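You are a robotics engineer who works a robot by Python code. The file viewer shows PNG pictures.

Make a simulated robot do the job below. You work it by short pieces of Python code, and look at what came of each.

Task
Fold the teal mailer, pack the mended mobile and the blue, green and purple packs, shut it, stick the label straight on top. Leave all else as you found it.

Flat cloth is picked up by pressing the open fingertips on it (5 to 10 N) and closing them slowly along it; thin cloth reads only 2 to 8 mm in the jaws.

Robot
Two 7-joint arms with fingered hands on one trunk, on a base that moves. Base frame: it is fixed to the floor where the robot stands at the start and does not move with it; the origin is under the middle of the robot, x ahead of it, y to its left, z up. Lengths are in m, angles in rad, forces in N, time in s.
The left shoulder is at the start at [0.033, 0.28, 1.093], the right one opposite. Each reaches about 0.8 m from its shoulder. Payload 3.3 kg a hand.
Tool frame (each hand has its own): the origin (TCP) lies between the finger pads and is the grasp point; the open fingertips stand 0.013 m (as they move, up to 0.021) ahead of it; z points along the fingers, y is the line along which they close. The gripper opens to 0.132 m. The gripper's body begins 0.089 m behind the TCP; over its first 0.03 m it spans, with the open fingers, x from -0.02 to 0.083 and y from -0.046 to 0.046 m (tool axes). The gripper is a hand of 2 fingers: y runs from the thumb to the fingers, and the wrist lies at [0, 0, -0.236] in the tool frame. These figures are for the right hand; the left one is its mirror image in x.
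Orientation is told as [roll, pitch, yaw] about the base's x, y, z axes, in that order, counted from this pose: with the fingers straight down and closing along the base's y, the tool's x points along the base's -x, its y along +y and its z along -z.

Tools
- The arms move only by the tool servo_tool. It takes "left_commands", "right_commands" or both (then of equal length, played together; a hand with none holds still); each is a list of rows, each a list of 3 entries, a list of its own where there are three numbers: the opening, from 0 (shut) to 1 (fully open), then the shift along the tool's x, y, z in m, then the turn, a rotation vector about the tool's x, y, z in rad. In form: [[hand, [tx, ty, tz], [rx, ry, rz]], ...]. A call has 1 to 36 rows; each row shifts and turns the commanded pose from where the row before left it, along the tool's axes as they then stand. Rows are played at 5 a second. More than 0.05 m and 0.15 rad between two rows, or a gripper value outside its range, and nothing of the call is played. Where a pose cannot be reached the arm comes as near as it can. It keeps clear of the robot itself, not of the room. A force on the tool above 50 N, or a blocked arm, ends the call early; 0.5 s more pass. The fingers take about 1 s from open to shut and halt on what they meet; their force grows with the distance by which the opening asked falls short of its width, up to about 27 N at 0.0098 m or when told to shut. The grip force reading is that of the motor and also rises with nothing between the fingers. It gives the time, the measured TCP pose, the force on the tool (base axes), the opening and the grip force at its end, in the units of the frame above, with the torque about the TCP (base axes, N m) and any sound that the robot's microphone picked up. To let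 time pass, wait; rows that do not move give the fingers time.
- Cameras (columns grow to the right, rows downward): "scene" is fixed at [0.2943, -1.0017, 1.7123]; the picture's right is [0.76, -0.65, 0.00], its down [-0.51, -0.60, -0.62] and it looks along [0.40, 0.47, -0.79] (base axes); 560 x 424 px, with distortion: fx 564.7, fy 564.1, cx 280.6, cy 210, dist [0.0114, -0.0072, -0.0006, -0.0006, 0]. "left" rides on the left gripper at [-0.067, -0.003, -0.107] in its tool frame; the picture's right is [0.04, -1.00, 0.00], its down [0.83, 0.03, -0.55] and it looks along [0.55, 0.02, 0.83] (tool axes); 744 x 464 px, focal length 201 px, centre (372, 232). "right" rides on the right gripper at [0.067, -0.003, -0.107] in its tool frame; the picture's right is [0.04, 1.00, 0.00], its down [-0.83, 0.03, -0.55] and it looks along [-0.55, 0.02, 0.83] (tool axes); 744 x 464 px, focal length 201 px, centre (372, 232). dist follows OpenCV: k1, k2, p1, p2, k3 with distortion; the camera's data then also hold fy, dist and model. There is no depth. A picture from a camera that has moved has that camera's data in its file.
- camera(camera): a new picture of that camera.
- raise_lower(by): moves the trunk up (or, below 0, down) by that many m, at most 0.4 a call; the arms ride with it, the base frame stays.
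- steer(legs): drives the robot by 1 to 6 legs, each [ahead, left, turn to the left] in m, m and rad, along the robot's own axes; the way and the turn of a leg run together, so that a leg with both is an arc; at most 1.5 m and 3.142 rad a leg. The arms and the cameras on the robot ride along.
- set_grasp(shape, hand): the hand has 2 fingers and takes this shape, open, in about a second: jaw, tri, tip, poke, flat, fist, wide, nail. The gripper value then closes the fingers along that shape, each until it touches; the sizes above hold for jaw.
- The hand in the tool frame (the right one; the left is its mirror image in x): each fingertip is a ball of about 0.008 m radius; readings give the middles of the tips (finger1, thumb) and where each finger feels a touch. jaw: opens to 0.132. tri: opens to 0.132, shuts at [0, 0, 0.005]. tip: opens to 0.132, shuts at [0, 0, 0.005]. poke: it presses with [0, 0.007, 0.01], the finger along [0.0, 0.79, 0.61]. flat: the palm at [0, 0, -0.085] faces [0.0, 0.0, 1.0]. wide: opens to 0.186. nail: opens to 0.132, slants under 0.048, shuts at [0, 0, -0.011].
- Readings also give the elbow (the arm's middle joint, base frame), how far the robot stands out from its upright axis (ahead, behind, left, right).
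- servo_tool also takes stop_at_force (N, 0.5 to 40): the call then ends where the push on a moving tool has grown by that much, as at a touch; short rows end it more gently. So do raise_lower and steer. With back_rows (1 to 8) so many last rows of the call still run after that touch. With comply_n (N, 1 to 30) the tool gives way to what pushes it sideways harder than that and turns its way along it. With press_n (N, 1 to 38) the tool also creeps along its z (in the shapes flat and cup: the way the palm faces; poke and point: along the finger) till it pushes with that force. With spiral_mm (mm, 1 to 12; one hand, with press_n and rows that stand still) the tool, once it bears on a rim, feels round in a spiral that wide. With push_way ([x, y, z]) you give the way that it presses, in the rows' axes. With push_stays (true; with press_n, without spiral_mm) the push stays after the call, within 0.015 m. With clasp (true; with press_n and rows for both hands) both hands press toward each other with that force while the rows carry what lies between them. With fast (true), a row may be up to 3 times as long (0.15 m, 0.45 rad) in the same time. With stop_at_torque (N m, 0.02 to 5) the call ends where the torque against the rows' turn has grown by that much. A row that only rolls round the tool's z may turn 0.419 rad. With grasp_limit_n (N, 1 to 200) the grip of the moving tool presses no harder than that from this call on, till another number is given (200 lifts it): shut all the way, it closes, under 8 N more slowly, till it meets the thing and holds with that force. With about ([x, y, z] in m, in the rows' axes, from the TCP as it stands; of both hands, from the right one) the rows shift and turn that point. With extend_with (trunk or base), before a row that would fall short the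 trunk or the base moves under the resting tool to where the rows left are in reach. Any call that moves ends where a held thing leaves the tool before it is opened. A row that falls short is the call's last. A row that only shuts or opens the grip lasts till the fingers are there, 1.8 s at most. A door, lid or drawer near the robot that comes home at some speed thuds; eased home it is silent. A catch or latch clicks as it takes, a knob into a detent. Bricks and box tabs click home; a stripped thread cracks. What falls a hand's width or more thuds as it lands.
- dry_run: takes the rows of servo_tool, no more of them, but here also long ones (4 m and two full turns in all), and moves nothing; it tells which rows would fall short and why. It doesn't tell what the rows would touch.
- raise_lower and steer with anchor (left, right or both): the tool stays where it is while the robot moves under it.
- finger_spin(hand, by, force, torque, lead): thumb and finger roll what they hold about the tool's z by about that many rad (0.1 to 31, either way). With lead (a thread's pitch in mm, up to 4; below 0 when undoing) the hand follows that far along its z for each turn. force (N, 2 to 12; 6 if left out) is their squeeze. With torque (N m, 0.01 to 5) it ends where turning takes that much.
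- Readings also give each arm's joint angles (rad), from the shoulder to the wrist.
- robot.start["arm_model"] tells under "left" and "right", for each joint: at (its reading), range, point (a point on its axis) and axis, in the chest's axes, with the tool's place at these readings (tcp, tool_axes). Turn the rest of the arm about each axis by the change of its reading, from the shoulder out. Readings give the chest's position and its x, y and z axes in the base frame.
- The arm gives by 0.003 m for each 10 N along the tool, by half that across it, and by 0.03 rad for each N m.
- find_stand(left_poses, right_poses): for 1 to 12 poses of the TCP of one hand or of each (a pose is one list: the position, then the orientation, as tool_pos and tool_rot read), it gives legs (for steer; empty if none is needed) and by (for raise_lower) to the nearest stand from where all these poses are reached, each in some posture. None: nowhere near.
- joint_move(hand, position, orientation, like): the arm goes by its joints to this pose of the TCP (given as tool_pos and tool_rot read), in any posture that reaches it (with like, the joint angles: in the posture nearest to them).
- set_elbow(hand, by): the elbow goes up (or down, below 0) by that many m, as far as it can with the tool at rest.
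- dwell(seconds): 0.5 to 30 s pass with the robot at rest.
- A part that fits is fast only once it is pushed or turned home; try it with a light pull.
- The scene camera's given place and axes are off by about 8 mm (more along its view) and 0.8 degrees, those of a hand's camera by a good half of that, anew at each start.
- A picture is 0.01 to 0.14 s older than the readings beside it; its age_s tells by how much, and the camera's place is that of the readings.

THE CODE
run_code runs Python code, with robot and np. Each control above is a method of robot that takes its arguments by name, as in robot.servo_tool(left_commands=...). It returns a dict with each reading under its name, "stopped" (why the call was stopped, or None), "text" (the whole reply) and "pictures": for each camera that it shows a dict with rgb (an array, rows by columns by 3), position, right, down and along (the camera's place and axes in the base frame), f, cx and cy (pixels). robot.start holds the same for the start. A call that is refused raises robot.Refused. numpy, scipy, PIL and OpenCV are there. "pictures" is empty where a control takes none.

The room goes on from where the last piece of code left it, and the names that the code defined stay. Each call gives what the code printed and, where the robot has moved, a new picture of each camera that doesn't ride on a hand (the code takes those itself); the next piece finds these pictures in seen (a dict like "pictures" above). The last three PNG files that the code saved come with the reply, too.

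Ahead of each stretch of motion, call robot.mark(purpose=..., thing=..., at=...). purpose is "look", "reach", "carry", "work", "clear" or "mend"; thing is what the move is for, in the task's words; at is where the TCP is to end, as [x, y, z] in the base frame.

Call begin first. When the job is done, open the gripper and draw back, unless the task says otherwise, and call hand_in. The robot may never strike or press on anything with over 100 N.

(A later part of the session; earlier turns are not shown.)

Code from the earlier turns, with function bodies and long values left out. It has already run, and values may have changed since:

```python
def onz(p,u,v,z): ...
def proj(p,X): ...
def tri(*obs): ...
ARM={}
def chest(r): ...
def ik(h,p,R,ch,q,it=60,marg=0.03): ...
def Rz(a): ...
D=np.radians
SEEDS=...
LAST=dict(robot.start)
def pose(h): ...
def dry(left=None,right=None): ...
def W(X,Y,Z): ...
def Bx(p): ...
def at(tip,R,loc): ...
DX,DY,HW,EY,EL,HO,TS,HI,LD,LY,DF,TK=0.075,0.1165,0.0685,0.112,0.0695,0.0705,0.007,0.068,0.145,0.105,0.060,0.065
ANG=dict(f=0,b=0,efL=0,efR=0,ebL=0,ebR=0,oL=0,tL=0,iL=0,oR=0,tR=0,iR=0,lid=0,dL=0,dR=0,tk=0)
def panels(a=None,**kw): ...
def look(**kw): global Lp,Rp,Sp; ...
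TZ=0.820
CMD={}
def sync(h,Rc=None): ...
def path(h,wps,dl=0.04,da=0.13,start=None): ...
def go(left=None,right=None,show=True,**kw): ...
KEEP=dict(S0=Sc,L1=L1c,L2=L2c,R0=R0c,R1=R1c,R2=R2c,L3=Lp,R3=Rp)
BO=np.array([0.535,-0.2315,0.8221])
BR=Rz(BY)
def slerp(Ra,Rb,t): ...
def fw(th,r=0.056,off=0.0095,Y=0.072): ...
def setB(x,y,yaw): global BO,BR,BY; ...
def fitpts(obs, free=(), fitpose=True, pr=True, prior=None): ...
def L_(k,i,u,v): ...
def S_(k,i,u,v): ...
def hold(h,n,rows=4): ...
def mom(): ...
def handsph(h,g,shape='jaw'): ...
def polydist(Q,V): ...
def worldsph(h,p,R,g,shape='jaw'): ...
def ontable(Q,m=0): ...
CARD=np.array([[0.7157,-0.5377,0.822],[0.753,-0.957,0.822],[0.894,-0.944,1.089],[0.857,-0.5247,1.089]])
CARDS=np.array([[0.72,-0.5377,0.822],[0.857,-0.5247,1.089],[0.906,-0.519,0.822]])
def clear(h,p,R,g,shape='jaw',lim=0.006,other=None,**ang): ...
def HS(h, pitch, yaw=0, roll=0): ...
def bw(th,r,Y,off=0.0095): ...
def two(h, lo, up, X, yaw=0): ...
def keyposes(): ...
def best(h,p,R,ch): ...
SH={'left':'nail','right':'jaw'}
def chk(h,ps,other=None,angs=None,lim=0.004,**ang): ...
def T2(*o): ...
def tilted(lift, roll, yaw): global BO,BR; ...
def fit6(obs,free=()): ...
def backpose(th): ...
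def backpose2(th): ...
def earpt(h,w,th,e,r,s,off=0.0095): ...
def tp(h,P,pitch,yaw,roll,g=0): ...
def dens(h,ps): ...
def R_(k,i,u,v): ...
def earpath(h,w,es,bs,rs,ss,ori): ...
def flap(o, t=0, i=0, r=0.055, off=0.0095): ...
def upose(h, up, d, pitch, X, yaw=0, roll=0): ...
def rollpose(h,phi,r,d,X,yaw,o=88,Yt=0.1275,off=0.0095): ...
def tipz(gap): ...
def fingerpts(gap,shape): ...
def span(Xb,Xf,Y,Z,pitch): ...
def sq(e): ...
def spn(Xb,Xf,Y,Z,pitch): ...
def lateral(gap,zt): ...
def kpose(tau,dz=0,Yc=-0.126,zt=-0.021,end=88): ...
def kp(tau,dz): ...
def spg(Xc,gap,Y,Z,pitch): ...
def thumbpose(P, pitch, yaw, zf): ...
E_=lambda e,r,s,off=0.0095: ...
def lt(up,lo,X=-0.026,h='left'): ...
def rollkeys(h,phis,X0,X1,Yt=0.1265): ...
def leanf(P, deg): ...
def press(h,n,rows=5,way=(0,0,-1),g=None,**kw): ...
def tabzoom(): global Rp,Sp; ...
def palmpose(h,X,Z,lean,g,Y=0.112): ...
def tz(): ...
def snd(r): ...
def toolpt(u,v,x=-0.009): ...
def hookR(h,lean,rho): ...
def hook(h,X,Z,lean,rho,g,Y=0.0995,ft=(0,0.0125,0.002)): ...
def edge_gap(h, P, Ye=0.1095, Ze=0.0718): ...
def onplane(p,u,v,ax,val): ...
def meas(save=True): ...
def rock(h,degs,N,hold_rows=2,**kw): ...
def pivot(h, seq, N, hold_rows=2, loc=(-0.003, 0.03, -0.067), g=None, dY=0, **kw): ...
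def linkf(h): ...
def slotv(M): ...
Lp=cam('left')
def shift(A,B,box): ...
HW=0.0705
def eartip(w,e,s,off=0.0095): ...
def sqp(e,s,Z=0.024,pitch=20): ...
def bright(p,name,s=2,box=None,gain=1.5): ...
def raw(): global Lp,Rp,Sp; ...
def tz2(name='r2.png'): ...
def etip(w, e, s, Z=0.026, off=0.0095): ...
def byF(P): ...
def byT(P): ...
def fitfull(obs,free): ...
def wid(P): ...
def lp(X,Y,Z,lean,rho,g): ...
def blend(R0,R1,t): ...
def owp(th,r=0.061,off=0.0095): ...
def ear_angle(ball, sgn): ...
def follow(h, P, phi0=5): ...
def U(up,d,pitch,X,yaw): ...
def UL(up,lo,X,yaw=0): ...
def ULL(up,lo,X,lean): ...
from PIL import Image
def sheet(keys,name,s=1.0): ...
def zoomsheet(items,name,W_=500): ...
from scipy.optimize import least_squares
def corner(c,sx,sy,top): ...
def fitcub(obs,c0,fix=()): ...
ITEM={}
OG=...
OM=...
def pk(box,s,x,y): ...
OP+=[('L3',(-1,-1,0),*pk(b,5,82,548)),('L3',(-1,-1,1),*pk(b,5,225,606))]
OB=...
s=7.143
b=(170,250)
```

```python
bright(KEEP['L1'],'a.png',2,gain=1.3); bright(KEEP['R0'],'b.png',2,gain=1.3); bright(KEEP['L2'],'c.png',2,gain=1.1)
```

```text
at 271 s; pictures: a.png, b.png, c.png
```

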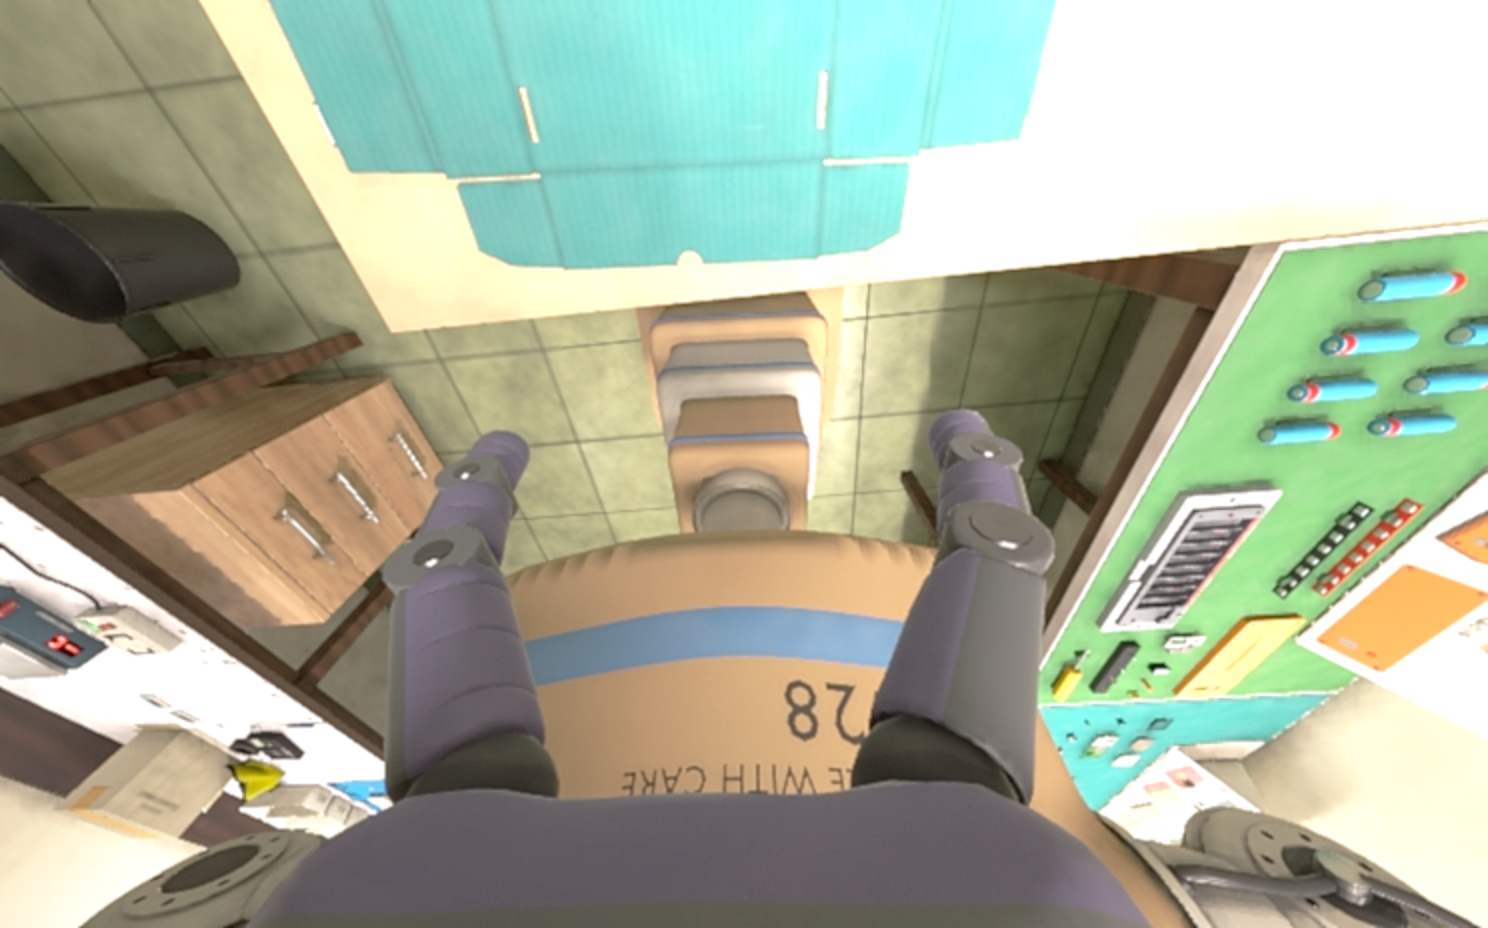

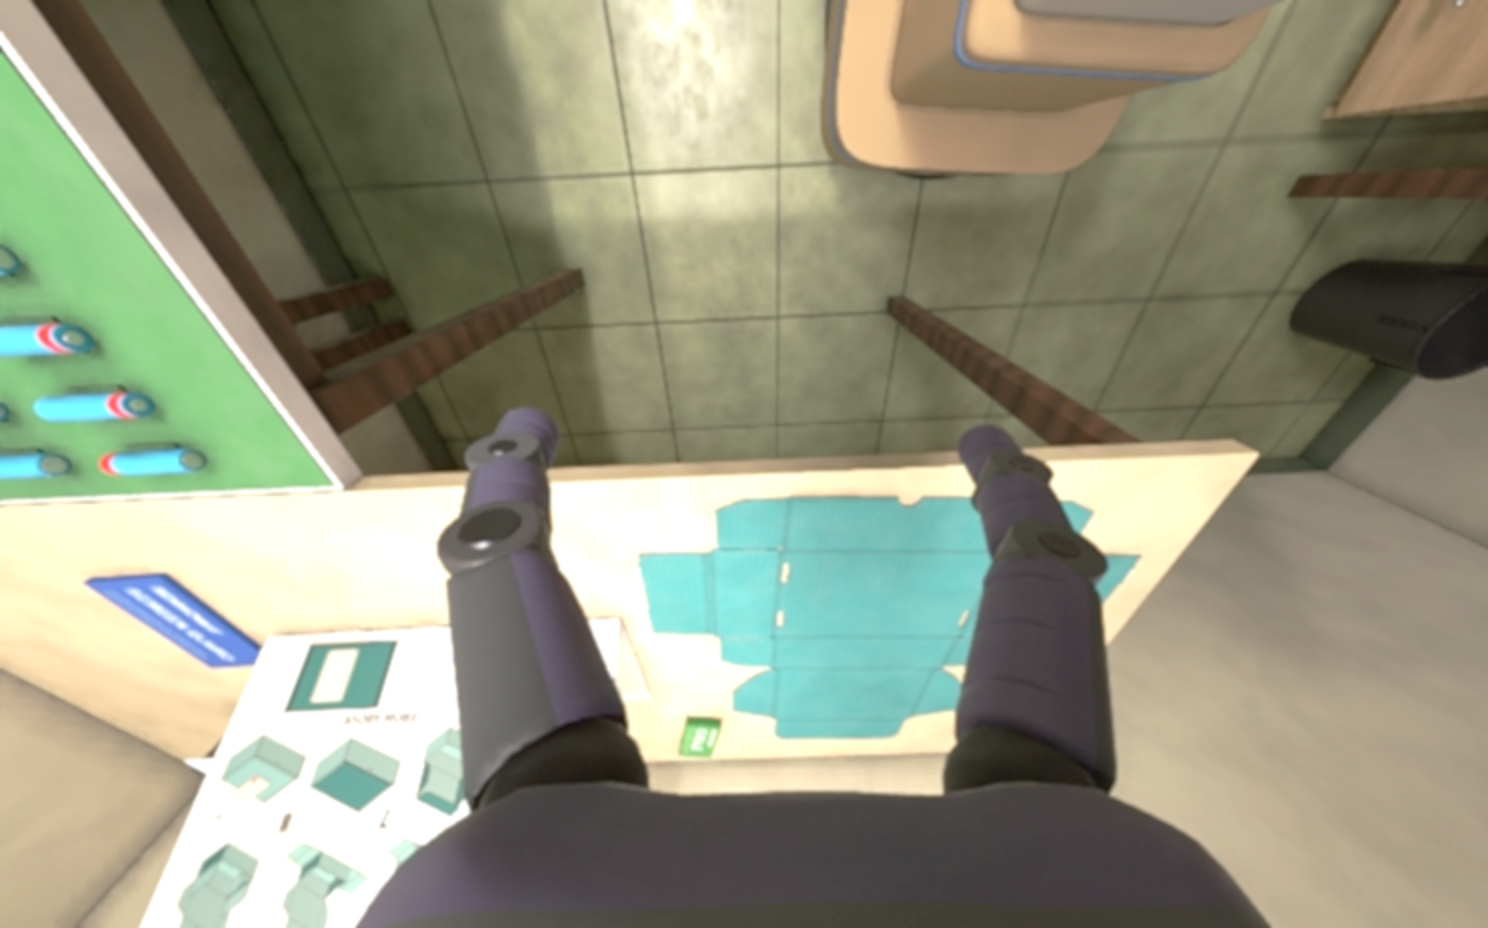

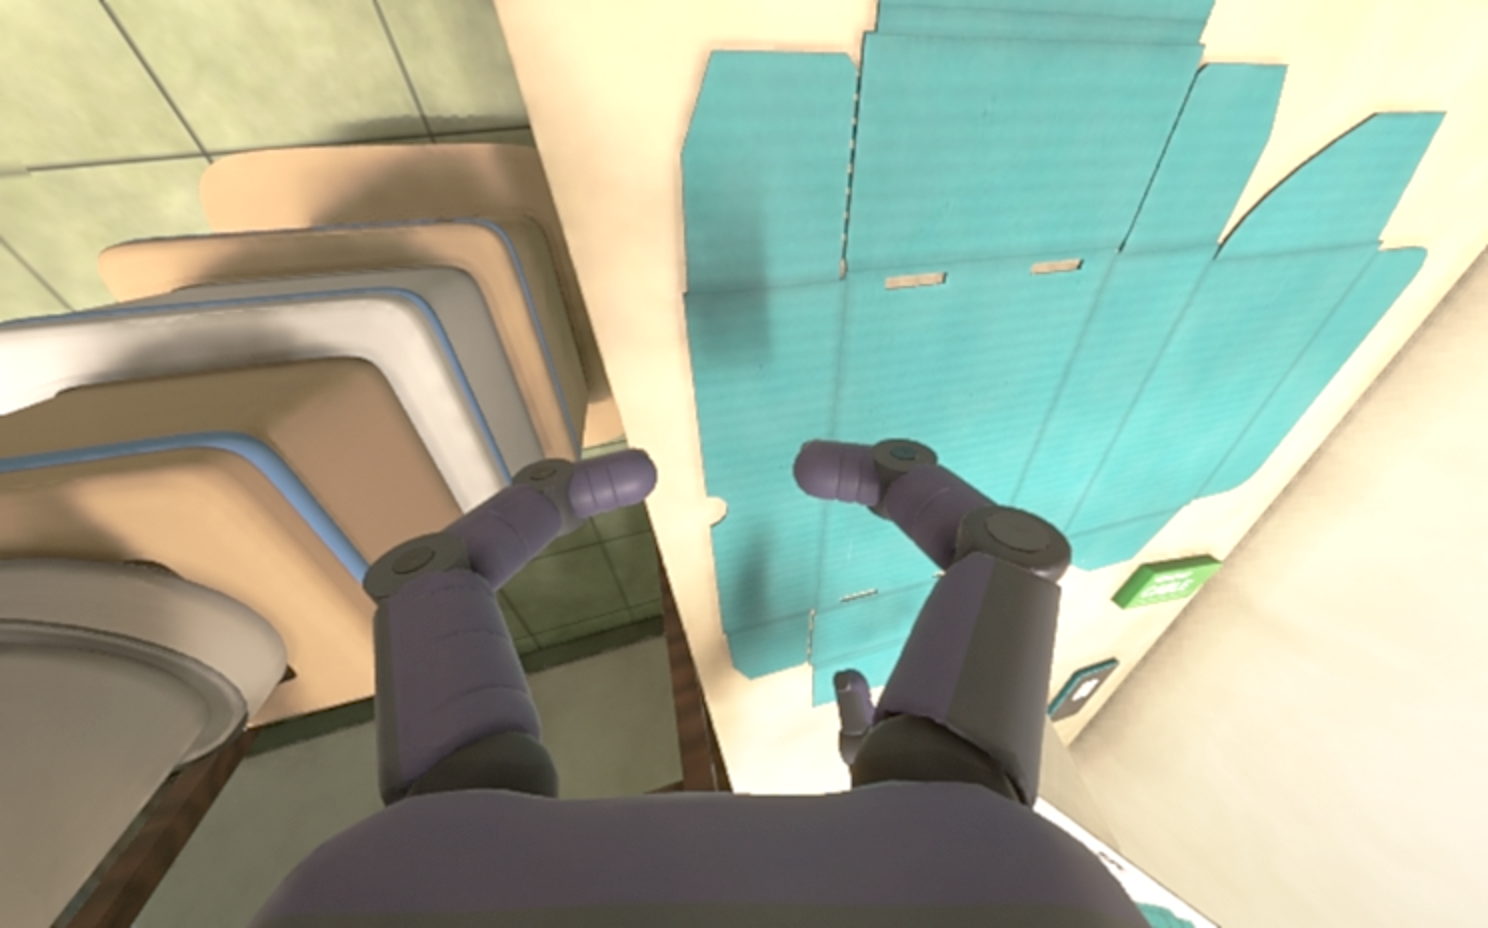

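```python
L1,L2,R0=KEEP['L1'],KEEP['L2'],KEEP['R0']
h2=lambda u,v:(u/2-0.25,v/2-0.25)
for a,b,c in [((670,443),(250,437),(808,440)),((660,374),(415,292),(820,370)),((653,323),(497,224),(827,320))]:
    X,e=tri((L1,*h2(*a)),(L2,*h2(*b))); Y=onz(L1,*h2(*c),X[2]); print(np.round(X,3),e,np.round(Y,3))
print('S0/R0 band',tri((KEEP['S0'],47,383),(R0,*h2(962,60))))
print('base R0 z0.2',[np.round(onz(R0,*h2(*a),0.2),3) for a in [(830,100),(870,168),(1070,170),(1128,100)]])
print('base R0 z0.12',[np.round(onz(R0,*h2(*a),0.12),3) for a in [(830,100),(870,168),(1070,170),(1128,100)]])
print('legs',onz(R0,*h2(898,305),0),onz(R0,*h2(578,278),0),onz(R0,*h2(1295,187),0),'bin',onz(R0,*h2(1310,320),0))
print('bench',[np.round(onz(R0,*h2(*a),0.82),3) for a in [(343,487),(0,45)]],[np.round(onz(L1,*h2(*a),0.82),3) for a in [(1283,245),(1040,675)]])
print('waist',[np.round(onz(L1,*h2(*a),0.66),3) for a in [(695,510),(790,510),(742,468)]])
print(LAST['stands out'])
```

```text
[ 0.316 -0.194  0.765] [0.0025, 0.0025] [ 0.315 -0.373  0.765]
[ 0.348 -0.158  0.606] [0.0013, 0.0013] [ 0.349 -0.411  0.606]
[ 0.382 -0.12   0.438] [0.0004, 0.0004] [ 0.382 -0.447  0.438]
S0/R0 band (array([ 0.1432, -0.0711,  0.1378]), [0.0584, 0.0584])
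base R0 z0.2 [array([ 0.166, -0.262,  0.2  ]), array([ 0.256, -0.174,  0.2  ]), array([0.246, 0.196, 0.2  ]), array([0.147, 0.248, 0.2  ])]
base R0 z0.12 [array([ 0.154, -0.249,  0.12 ]), array([ 0.252, -0.154,  0.12 ]), array([0.241, 0.249, 0.12 ]), array([0.133, 0.306, 0.12 ])]
legs [0.5329 0.013  0.    ] [ 0.4963 -0.8167  0.    ] [0.245  0.8642 0.    ] bin [0.5327 1.146  0.    ]
bench [array([ 0.537, -0.764,  0.82 ]), array([ 0.254, -0.791,  0.82 ])] [array([ 0.537, -0.762,  0.82 ]), array([-0.162, -0.827,  0.82 ])]
waist [array([ 0.11 , -0.198,  0.66 ]), array([ 0.106, -0.37 ,  0.66 ]), array([ 0.2  , -0.285,  0.66 ])]
[0.455, 0.31, 0.419, 0.334]
at 271 s; pictures: none, as the robot has not moved
```

```python
look(); 
def lidframe(lid=None,b=None):
    b=ANG['b'] if b is None else b; lid=ANG['lid'] if lid is None else lid
    o=np.array([DX,0,0])+HW*np.array([np.cos(D(b)),0,np.sin(D(b))]); t=D(b+lid)
    return o,np.array([np.cos(t),0,np.sin(t)]),np.array([-np.sin(t),0,np.cos(t)])
def dustball(s,e,u,r,off=0.0095,lid=None):
    o,u2,n2=lidframe(lid); Y=np.array([0,s,0.])
    v=Y*np.cos(D(e))+n2*np.sin(D(e)); m=Y*np.sin(D(e))-n2*np.cos(D(e))
    return o+LY*Y+u*u2+r*v+off*m,m
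def dustpose(h,e,u,r,pitch,yaw,gapc=0.0):
    s=1 if h=='left' else -1; R=HS(h,pitch,yaw,0); b,m=dustball(s,e,u,r); g=0.0
    p=at(W(*b),R,[0,0,0.005]); key='dL' if s==1 else 'dR'
    V=panels(**{key:e})[key]
    for it in range(12):
        Q,rad,N=worldsph(h,p,R,g,SH[h]); d=(polydist((Q-BO)@BR,V)-rad-0.001).min()
        p=p-BR@m*(d-gapc)*0.8 if it else p+BR@m*0.012
    return p,R,g
RO=worldsph('right',*pose('right'),0.02,'wide')
EK=[0,15,35,55,75,95,115,132,145]
DL=[dustpose('left',e,0.078,0.047,np.interp(e,[0,145],[48,42]),np.interp(e,[0,60,145],[0,10,45])) for e in EK]
ch=chest(LAST); q=np.array(LAST['left_joint angles'])
for e,P in zip(EK,DL):
    q,er=ik('left',P[0],P[1],ch,q); print(e,np.round(Bx(P[0]),3),round(er,4),np.round(q,2),clear('left',*P,'jaw',0.008,RO,dL=e))
```

```text
0 [0.103 0.155 0.15 ] 0.0001 [ 1.77  0.47 -2.27  0.59 -0.92  1.3   0.52] dL:Fmid0
15 [0.09  0.158 0.151] 0.0001 [ 1.77  0.58 -2.06  0.73 -1.1   1.1   0.44] dL:Fmid0
35 [0.073 0.155 0.153] 0.0001 [ 1.7   0.76 -1.71  0.98 -1.22  0.8   0.49] dL:Fmid0
55 [0.057 0.147 0.154] 0.0 [ 1.59  0.9  -1.5   1.23 -1.2   0.63  0.66] dL:Fmid0
75 [0.045 0.133 0.155] 0.0002 [ 1.47  1.02 -1.34  1.52 -1.09  0.46  0.93] dL:Fdist0
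95 [0.039 0.117 0.156] 0.0001 [ 1.38  1.09 -1.26  1.75 -0.98  0.28  1.17] dL:Ftip0
115 [0.038 0.1   0.156] 0.0001 [ 1.33  1.11 -1.23  1.91 -0.91  0.09  1.38] dL:Ftip0
132 [0.042 0.086 0.155] 0.0001 [ 1.31  1.09 -1.22  2.   -0.88 -0.08  1.54] dL:Ftip0
145 [0.048 0.076 0.155] 0.0 [ 1.3   1.06 -1.23  2.05 -0.88 -0.22  1.65] dL:Ftip0
at 271 s; pictures: l.png, r.png, s.png
```

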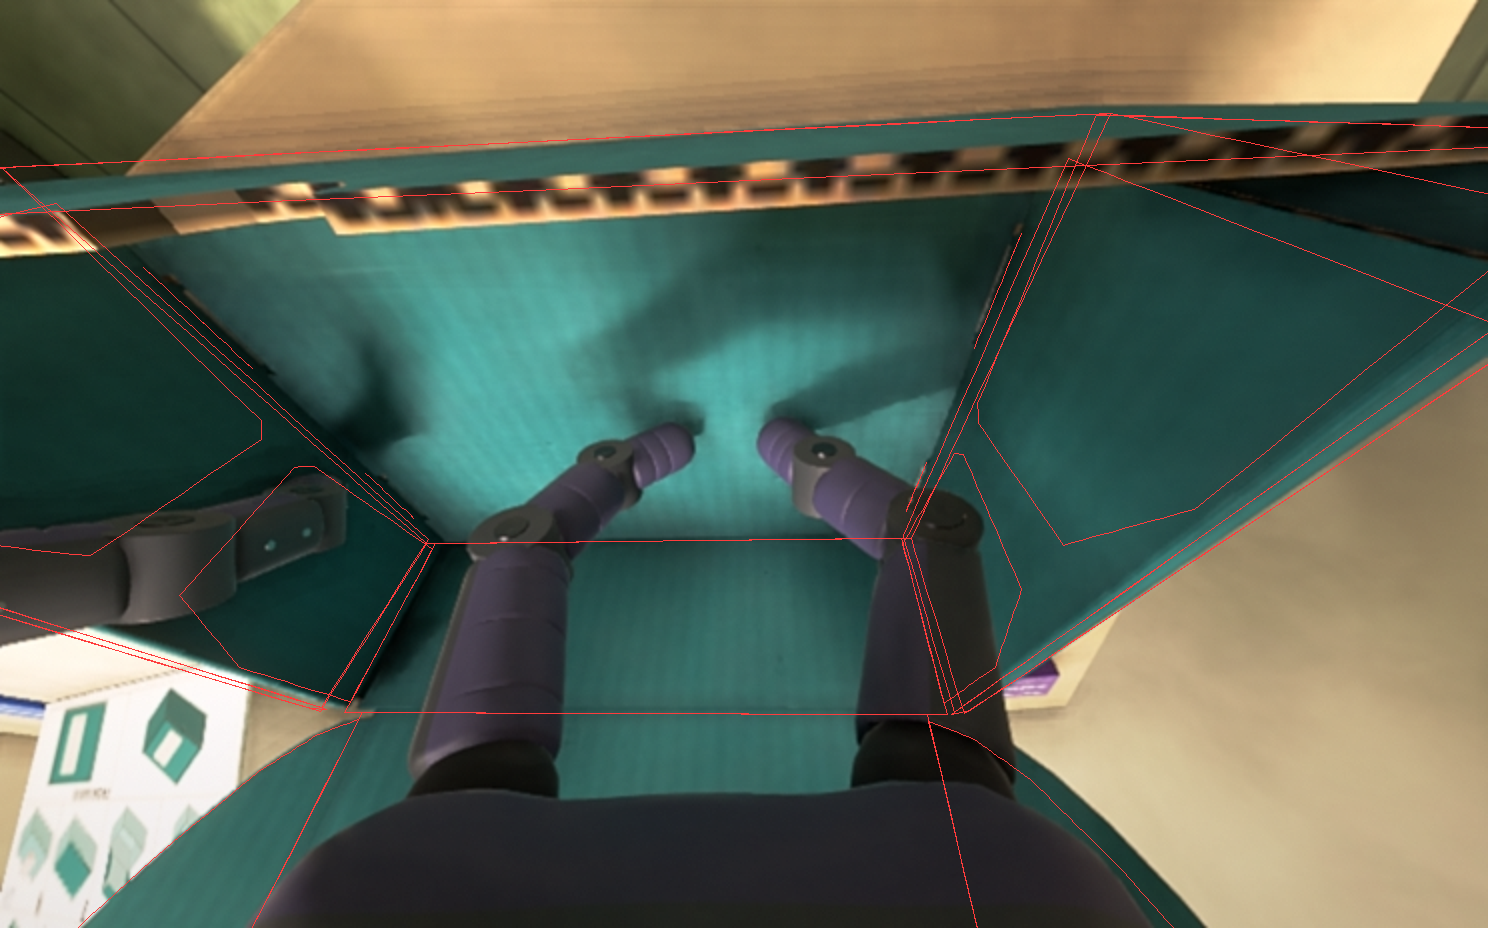

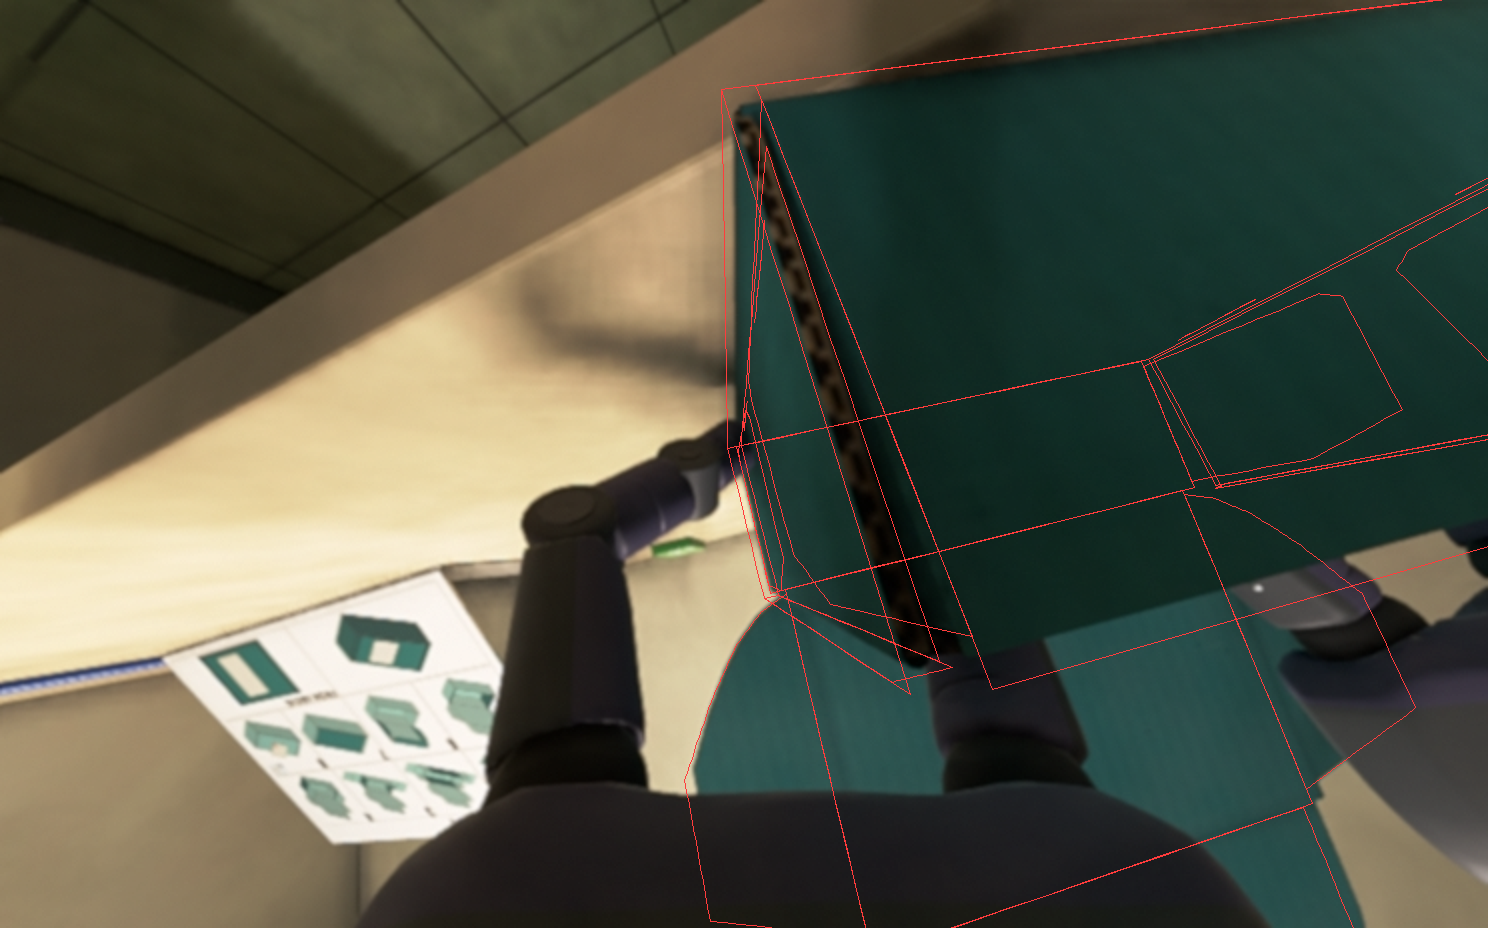

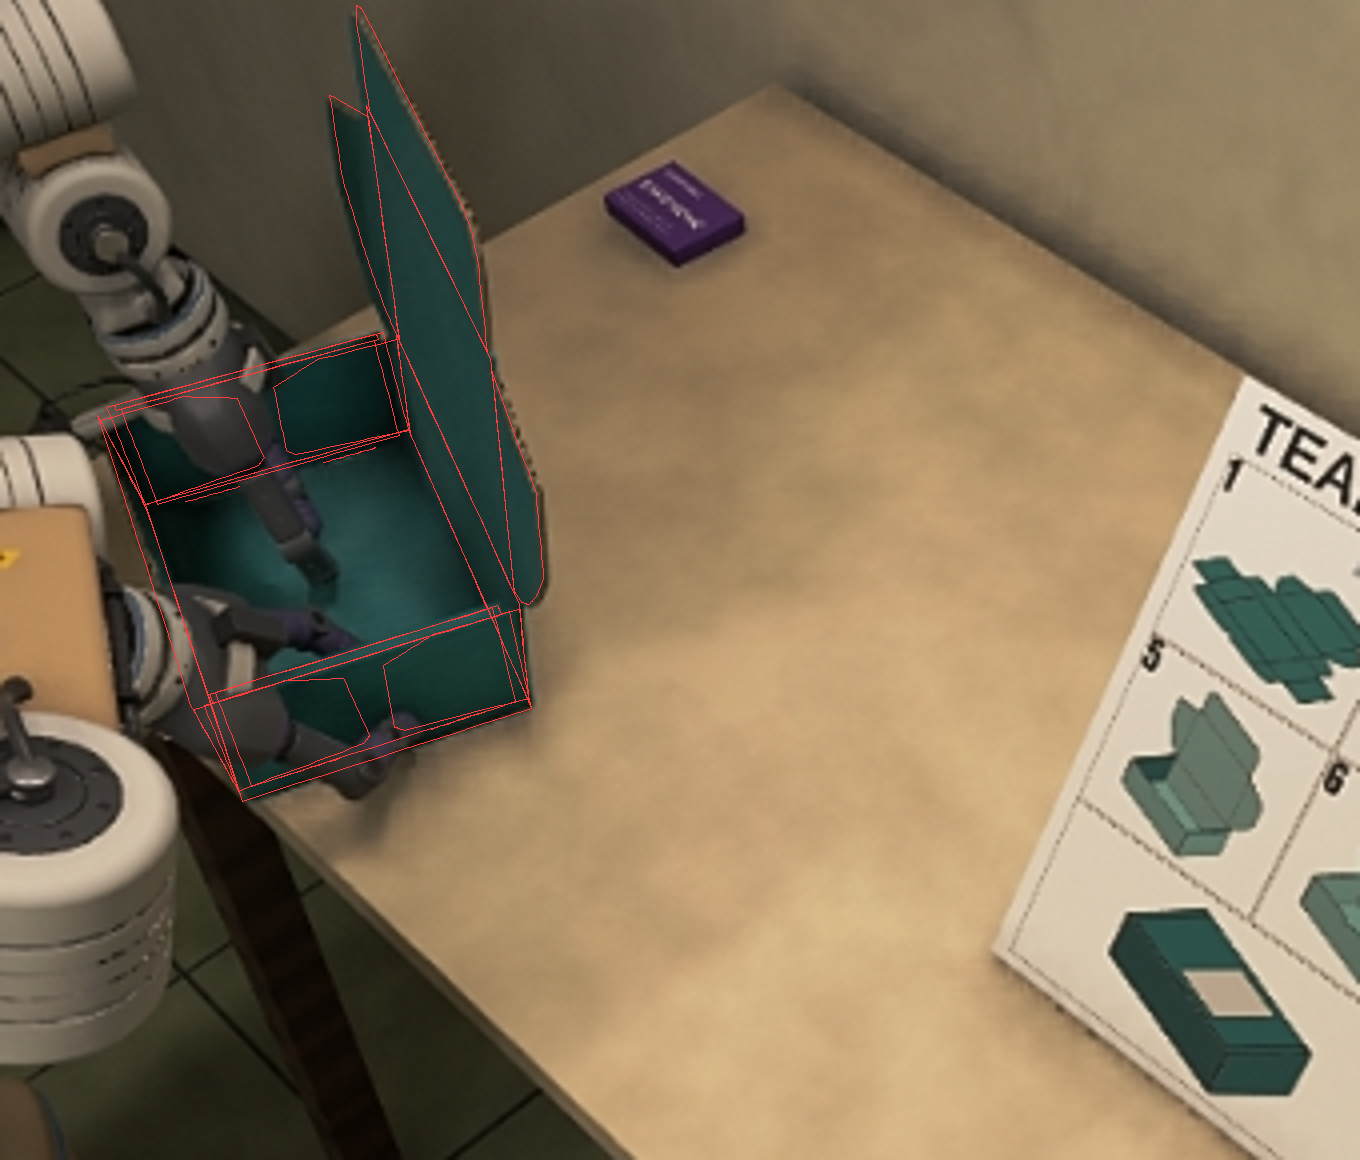

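```python
setB(0.5955,-0.1320,-0.268)
def dustpose(h,e,u,r,pitch,yaw,roll=0,gapc=0.0,lid=None,b=None):
    s=1 if h=='left' else -1; R=HS(h,pitch,yaw,roll); b0=ANG['b']
    if b is not None: ANG['b']=b
    bl,m=dustball(s,e,u,r,lid=lid); g=0.0; key='dL' if s==1 else 'dR'
    V=panels(**{key:e})[key]; ANG['b']=b0
    p=at(W(*bl),R,[0,0,0.005])+BR@m*0.012
    for it in range(14):
        Q,rad,N=worldsph(h,p,R,g,SH[h]); d=(polydist((Q-BO)@BR,V)-rad-0.001).min(); p=p-BR@m*(d-gapc)*0.8
    return p,R,g
EK=[3,18,35,55,75,95,115,132,146]; BK_=[85,89,90,90,89,87,85,85,85]
DL=[dustpose('left',e,0.074,0.047,np.interp(e,[0,145],[45,42]),np.interp(e,[0,60,145],[0,8,45]),np.interp(e,[0,90,145],[16,10,0]),b=b) for e,b in zip(EK,BK_)]
q=np.array(LAST['left_joint angles'])
for e,b,P in zip(EK,BK_,DL):
    q,er=ik('left',P[0],P[1],ch,q); print(e,np.round(Bx(P[0]),3),round(er,4),np.round(q,2),clear('left',*P,'jaw',0.006,RO,dL=e,b=b))
sync('left'); p,R=pose('left'); print(Bx(CMD['left'][0]),Bx(p))
R0_=DL[0][1]
WP=[(W(0.002,0.040,0.045),R,0.1,1),(W(0.006,0.062,0.085),blend(R,R0_,0.18),0.05,1),(W(0.012,0.10,0.115),blend(R,R0_,0.4),0.0),(W(0.03,0.15,0.135),blend(R,R0_,0.7),0.0),(W(0.06,0.185,0.147),blend(R,R0_,0.9),0.0),(W(0.095,0.19,0.15),R0_,0.0),(W(0.108,0.172,0.148),R0_,0.0),(DL[0][0]+BR@np.array([0.004,0,0]),R0_,0.0)]
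ps=path('left',WP); print(len(ps)); chk('left',ps,other=[(*pose('right'),0.02)],lim=0.008); dry(left=ps)
```

```text
3 [0.097 0.156 0.147] 0.0 [ 1.75  0.54 -2.18  0.64 -0.97  1.26  0.75] dL:Tdist0
18 [0.072 0.156 0.148] 0.0001 [ 1.71  0.72 -1.84  0.89 -1.18  0.94  0.68] dL:Ttip0
35 [0.056 0.153 0.148] 0.0002 [ 1.63  0.86 -1.62  1.11 -1.2   0.76  0.76] dL:Ftip0
55 [0.042 0.145 0.148] 0.0001 [ 1.55  0.96 -1.49  1.32 -1.15  0.64  0.89] dL:Ftip0
75 [0.034 0.132 0.149] 0.0002 [ 1.45  1.07 -1.36  1.57 -1.04  0.48  1.12] dL:Ftip0
95 [0.033 0.116 0.15 ] 0.0001 [ 1.37  1.12 -1.29  1.77 -0.93  0.29  1.32] dL:Ftip0
115 [0.038 0.1   0.152] 0.0001 [ 1.34  1.13 -1.27  1.91 -0.86  0.09  1.47] dL:Ftip0
132 [0.042 0.086 0.151] 0.0001 [ 1.33  1.11 -1.27  2.01 -0.84 -0.09  1.58] dL:Ftip0
146 [0.049 0.076 0.15 ] 0.0 [ 1.33  1.06 -1.28  2.05 -0.84 -0.23  1.66] dL:Ftip0
[0.0004 0.0337 0.0105] [0.0016 0.0338 0.0169]
12
   left 11 dL:Tdist7
DRY 12 every row is in reach
left fingertips at the last pose, as now bent (base frame): [[0.736, -0.023, 0.975], [0.733, 0.003, 0.95]]
at 271 s; pictures: scene
```

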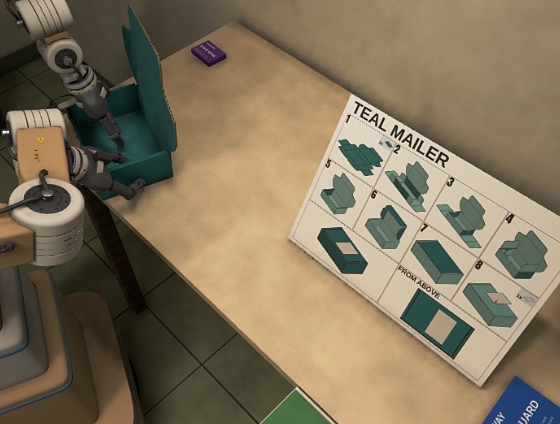

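```python
robot.mark(purpose="reach",thing="teal mailer: left dust flap",at=list(map(float,WP[-1][0])))
r=go(left=path('left',WP[:4]))
print(sync('left'))
if not r['stopped']:
    r=go(left=path('left',WP[4:]))
print(r['right_force'])
look()
```

```text
t 272.8 stopped: None
  left [0.6662, 0.0063, 0.955] [0.571, -0.061, 3.045] F [-0.9, 0.6, 0.1] gap 0.0 g 27.0 q [ 1.82  0.91 -1.84  1.45 -1.09  0.58  0.9 ]
  > right_touch: [[-0.0009, 0.005, 0.0014], [0.0013, -0.0047, 0.0018]]
  > left joints allow a turn about the tool's z of: [4.189, -2.269]
  err left [ 0.0021  0.0016 -0.0021] 0.019 tips [array([0.033 , 0.1458, 0.1314]), array([0.0303, 0.1534, 0.1266])]
[-0.0006 -0.0004 -0.0001]
t 274.3 stopped: None
  left [0.7345, -0.0087, 0.9686] [0.762, -0.195, 3.078] F [0.3, -0.7, 0.1] gap 0.0 g 27.1 q [ 1.74  0.51 -2.18  0.58 -1.04  1.28  0.68]
  > right_touch: [[-0.0007, 0.0066, 0.0012], [0.001, -0.0053, 0.0014]]
  > left joints allow a turn about the tool's z of: [4.538, -2.443]
  err left [ 0.0007 -0.0006 -0.0002] 0.005 tips [array([0.1031, 0.1493, 0.1462]), array([0.0995, 0.1556, 0.1402])]
[-3.5, -4.1, 20.8]
at 274 s; pictures: scene, l.png, r.png, s.png
```

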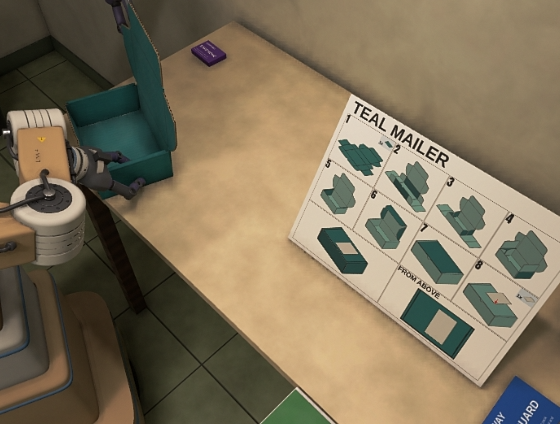

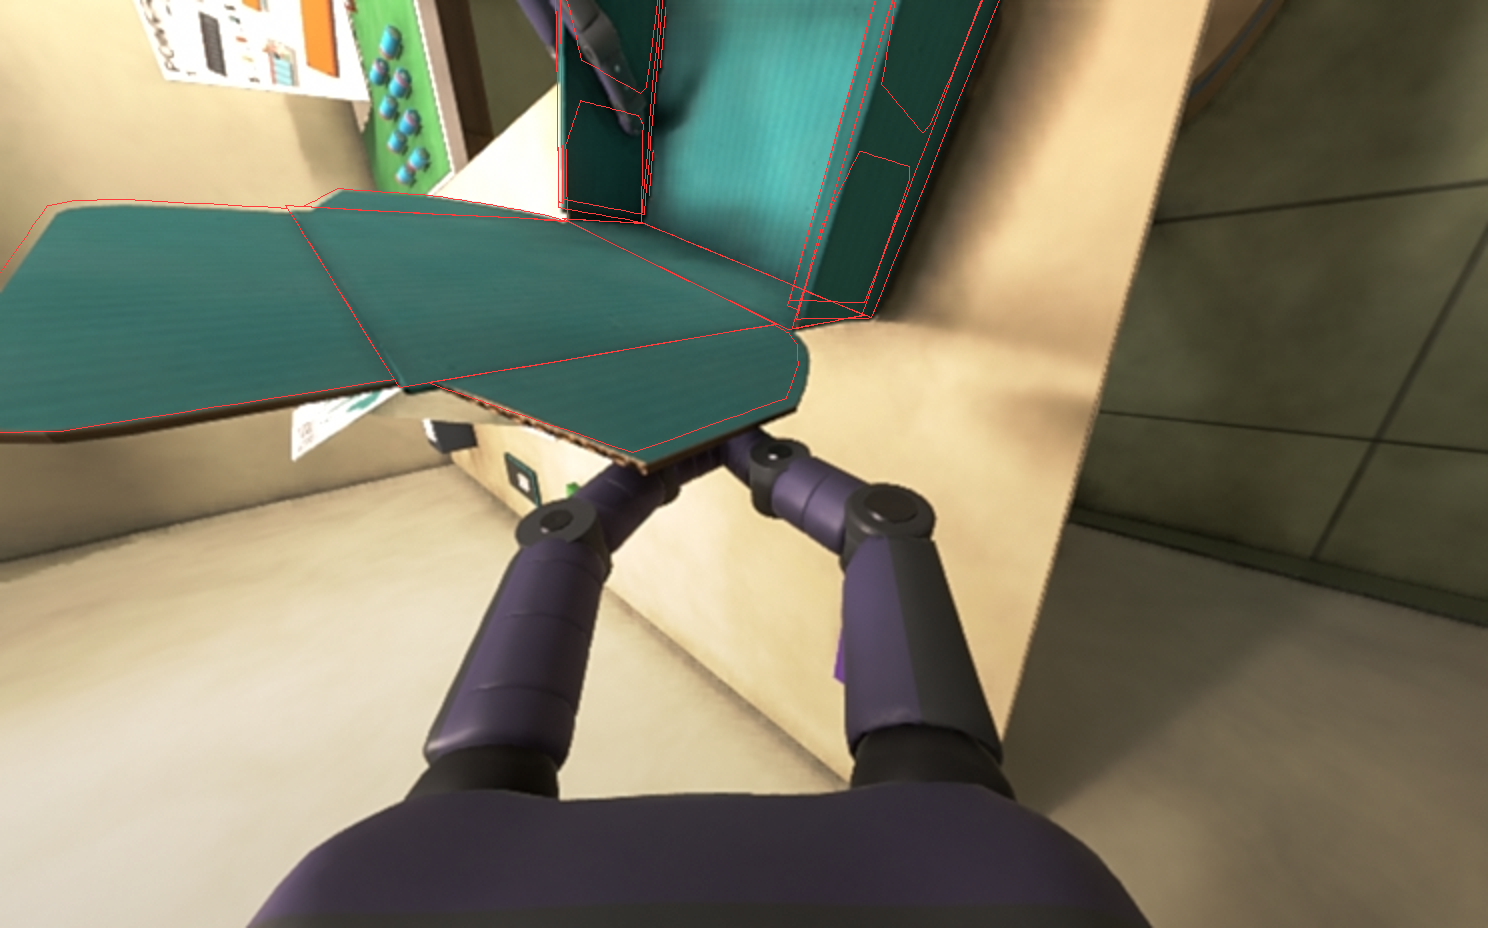

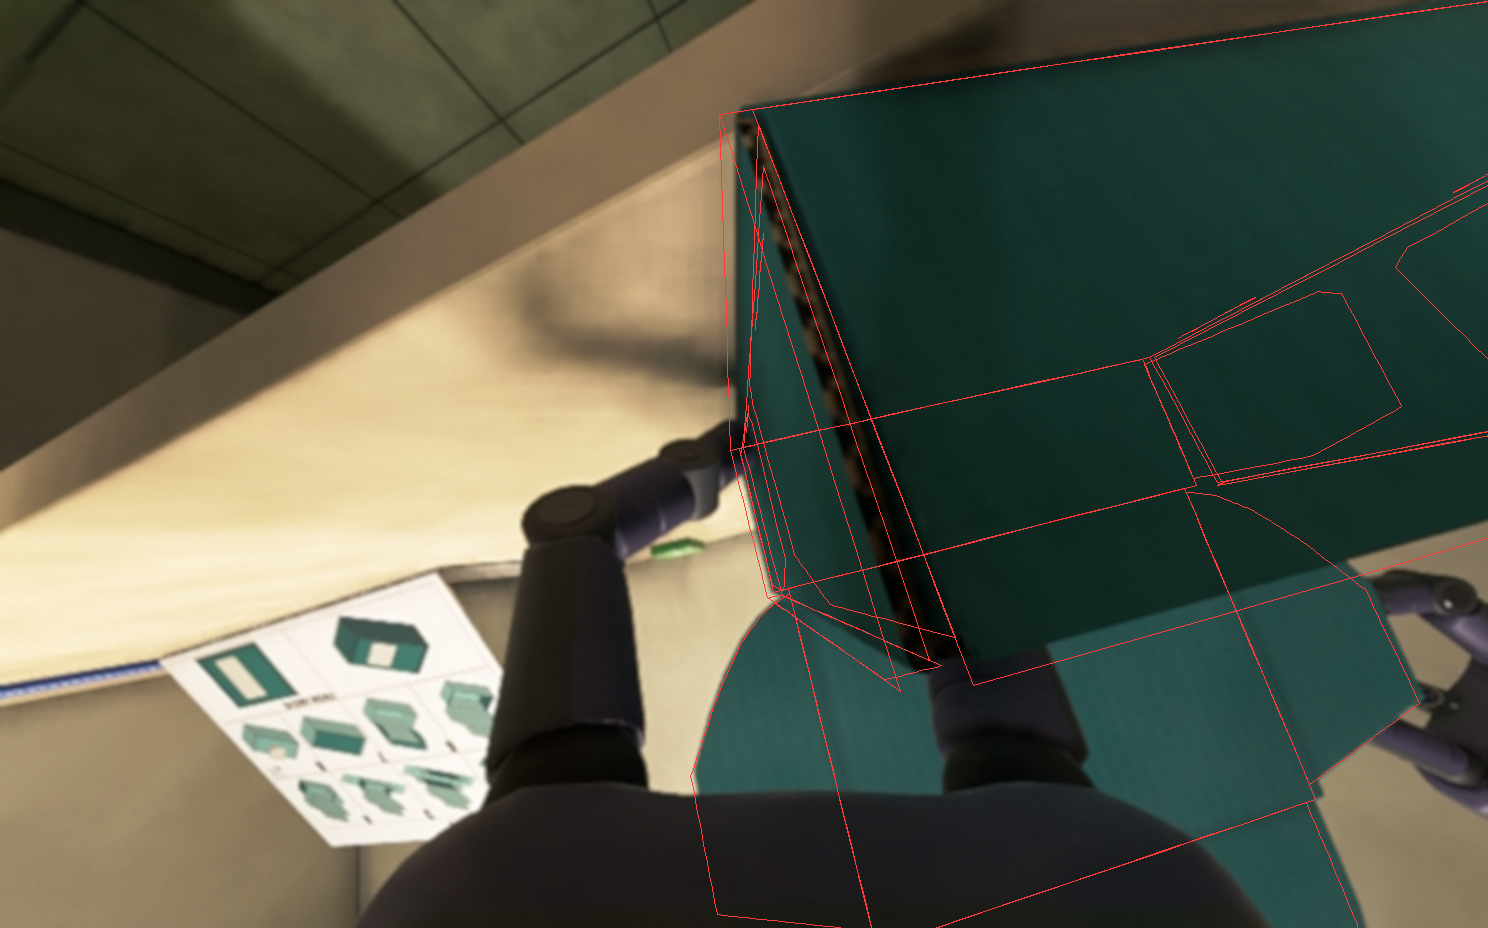

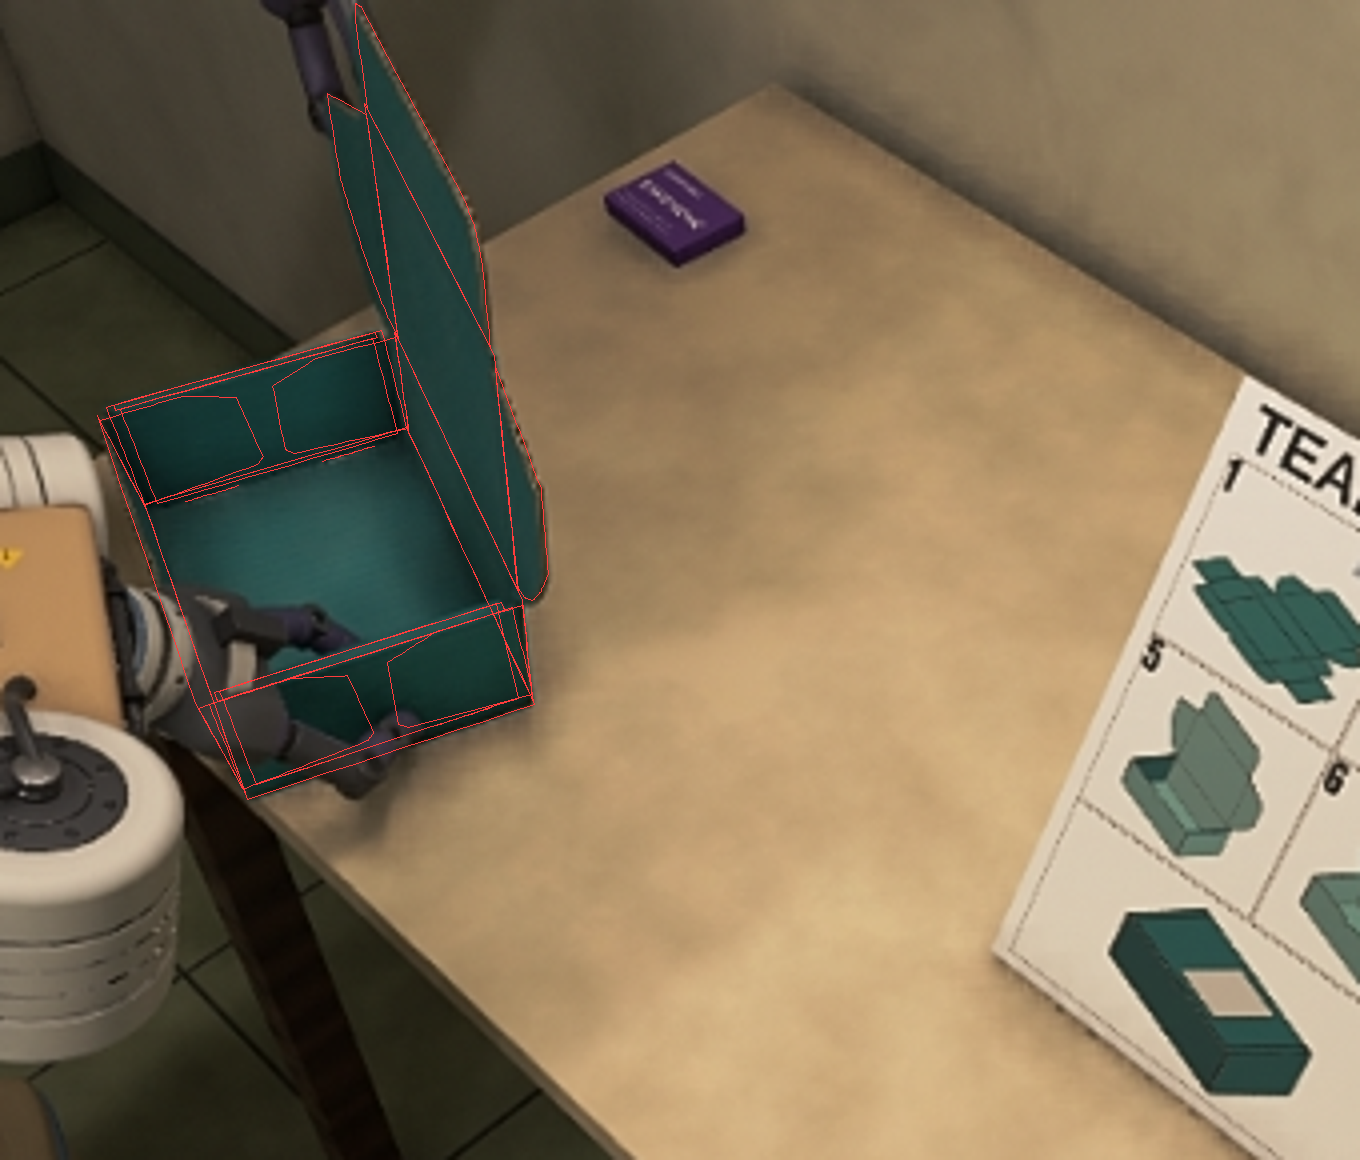

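```python
KEEP['L5']=Lp
robot.mark(purpose="work",thing="teal mailer: left dust flap",at=list(map(float,DL[3][0])))
r=go(left=path('left',[P+(2,) for P in DL[1:4]]))
print(r['right_force'])
look(dL=55,b=90)
```

```text
t 276.0 stopped: None
  left [0.6766, -0.0026, 0.9698] [0.785, -0.154, -3.124] F [2.7, 1.9, 0.1] gap 0.0 g 26.9 q [ 1.57  0.99 -1.5   1.37 -1.13  0.63  0.92]
  > right_touch: [[-0.0016, 0.0063, 0.0009], [0.0008, -0.0038, 0.0015]]
  > left joints allow a turn about the tool's z of: [4.363, -2.269]
  err left [ 0.002   0.0013 -0.0003] 0.01 tips [array([0.0462, 0.1401, 0.1476]), array([0.0424, 0.1459, 0.1414])]
[-2.3, -2.4, 19.6]
at 276 s; pictures: scene, l.png, r.png, s.png
```

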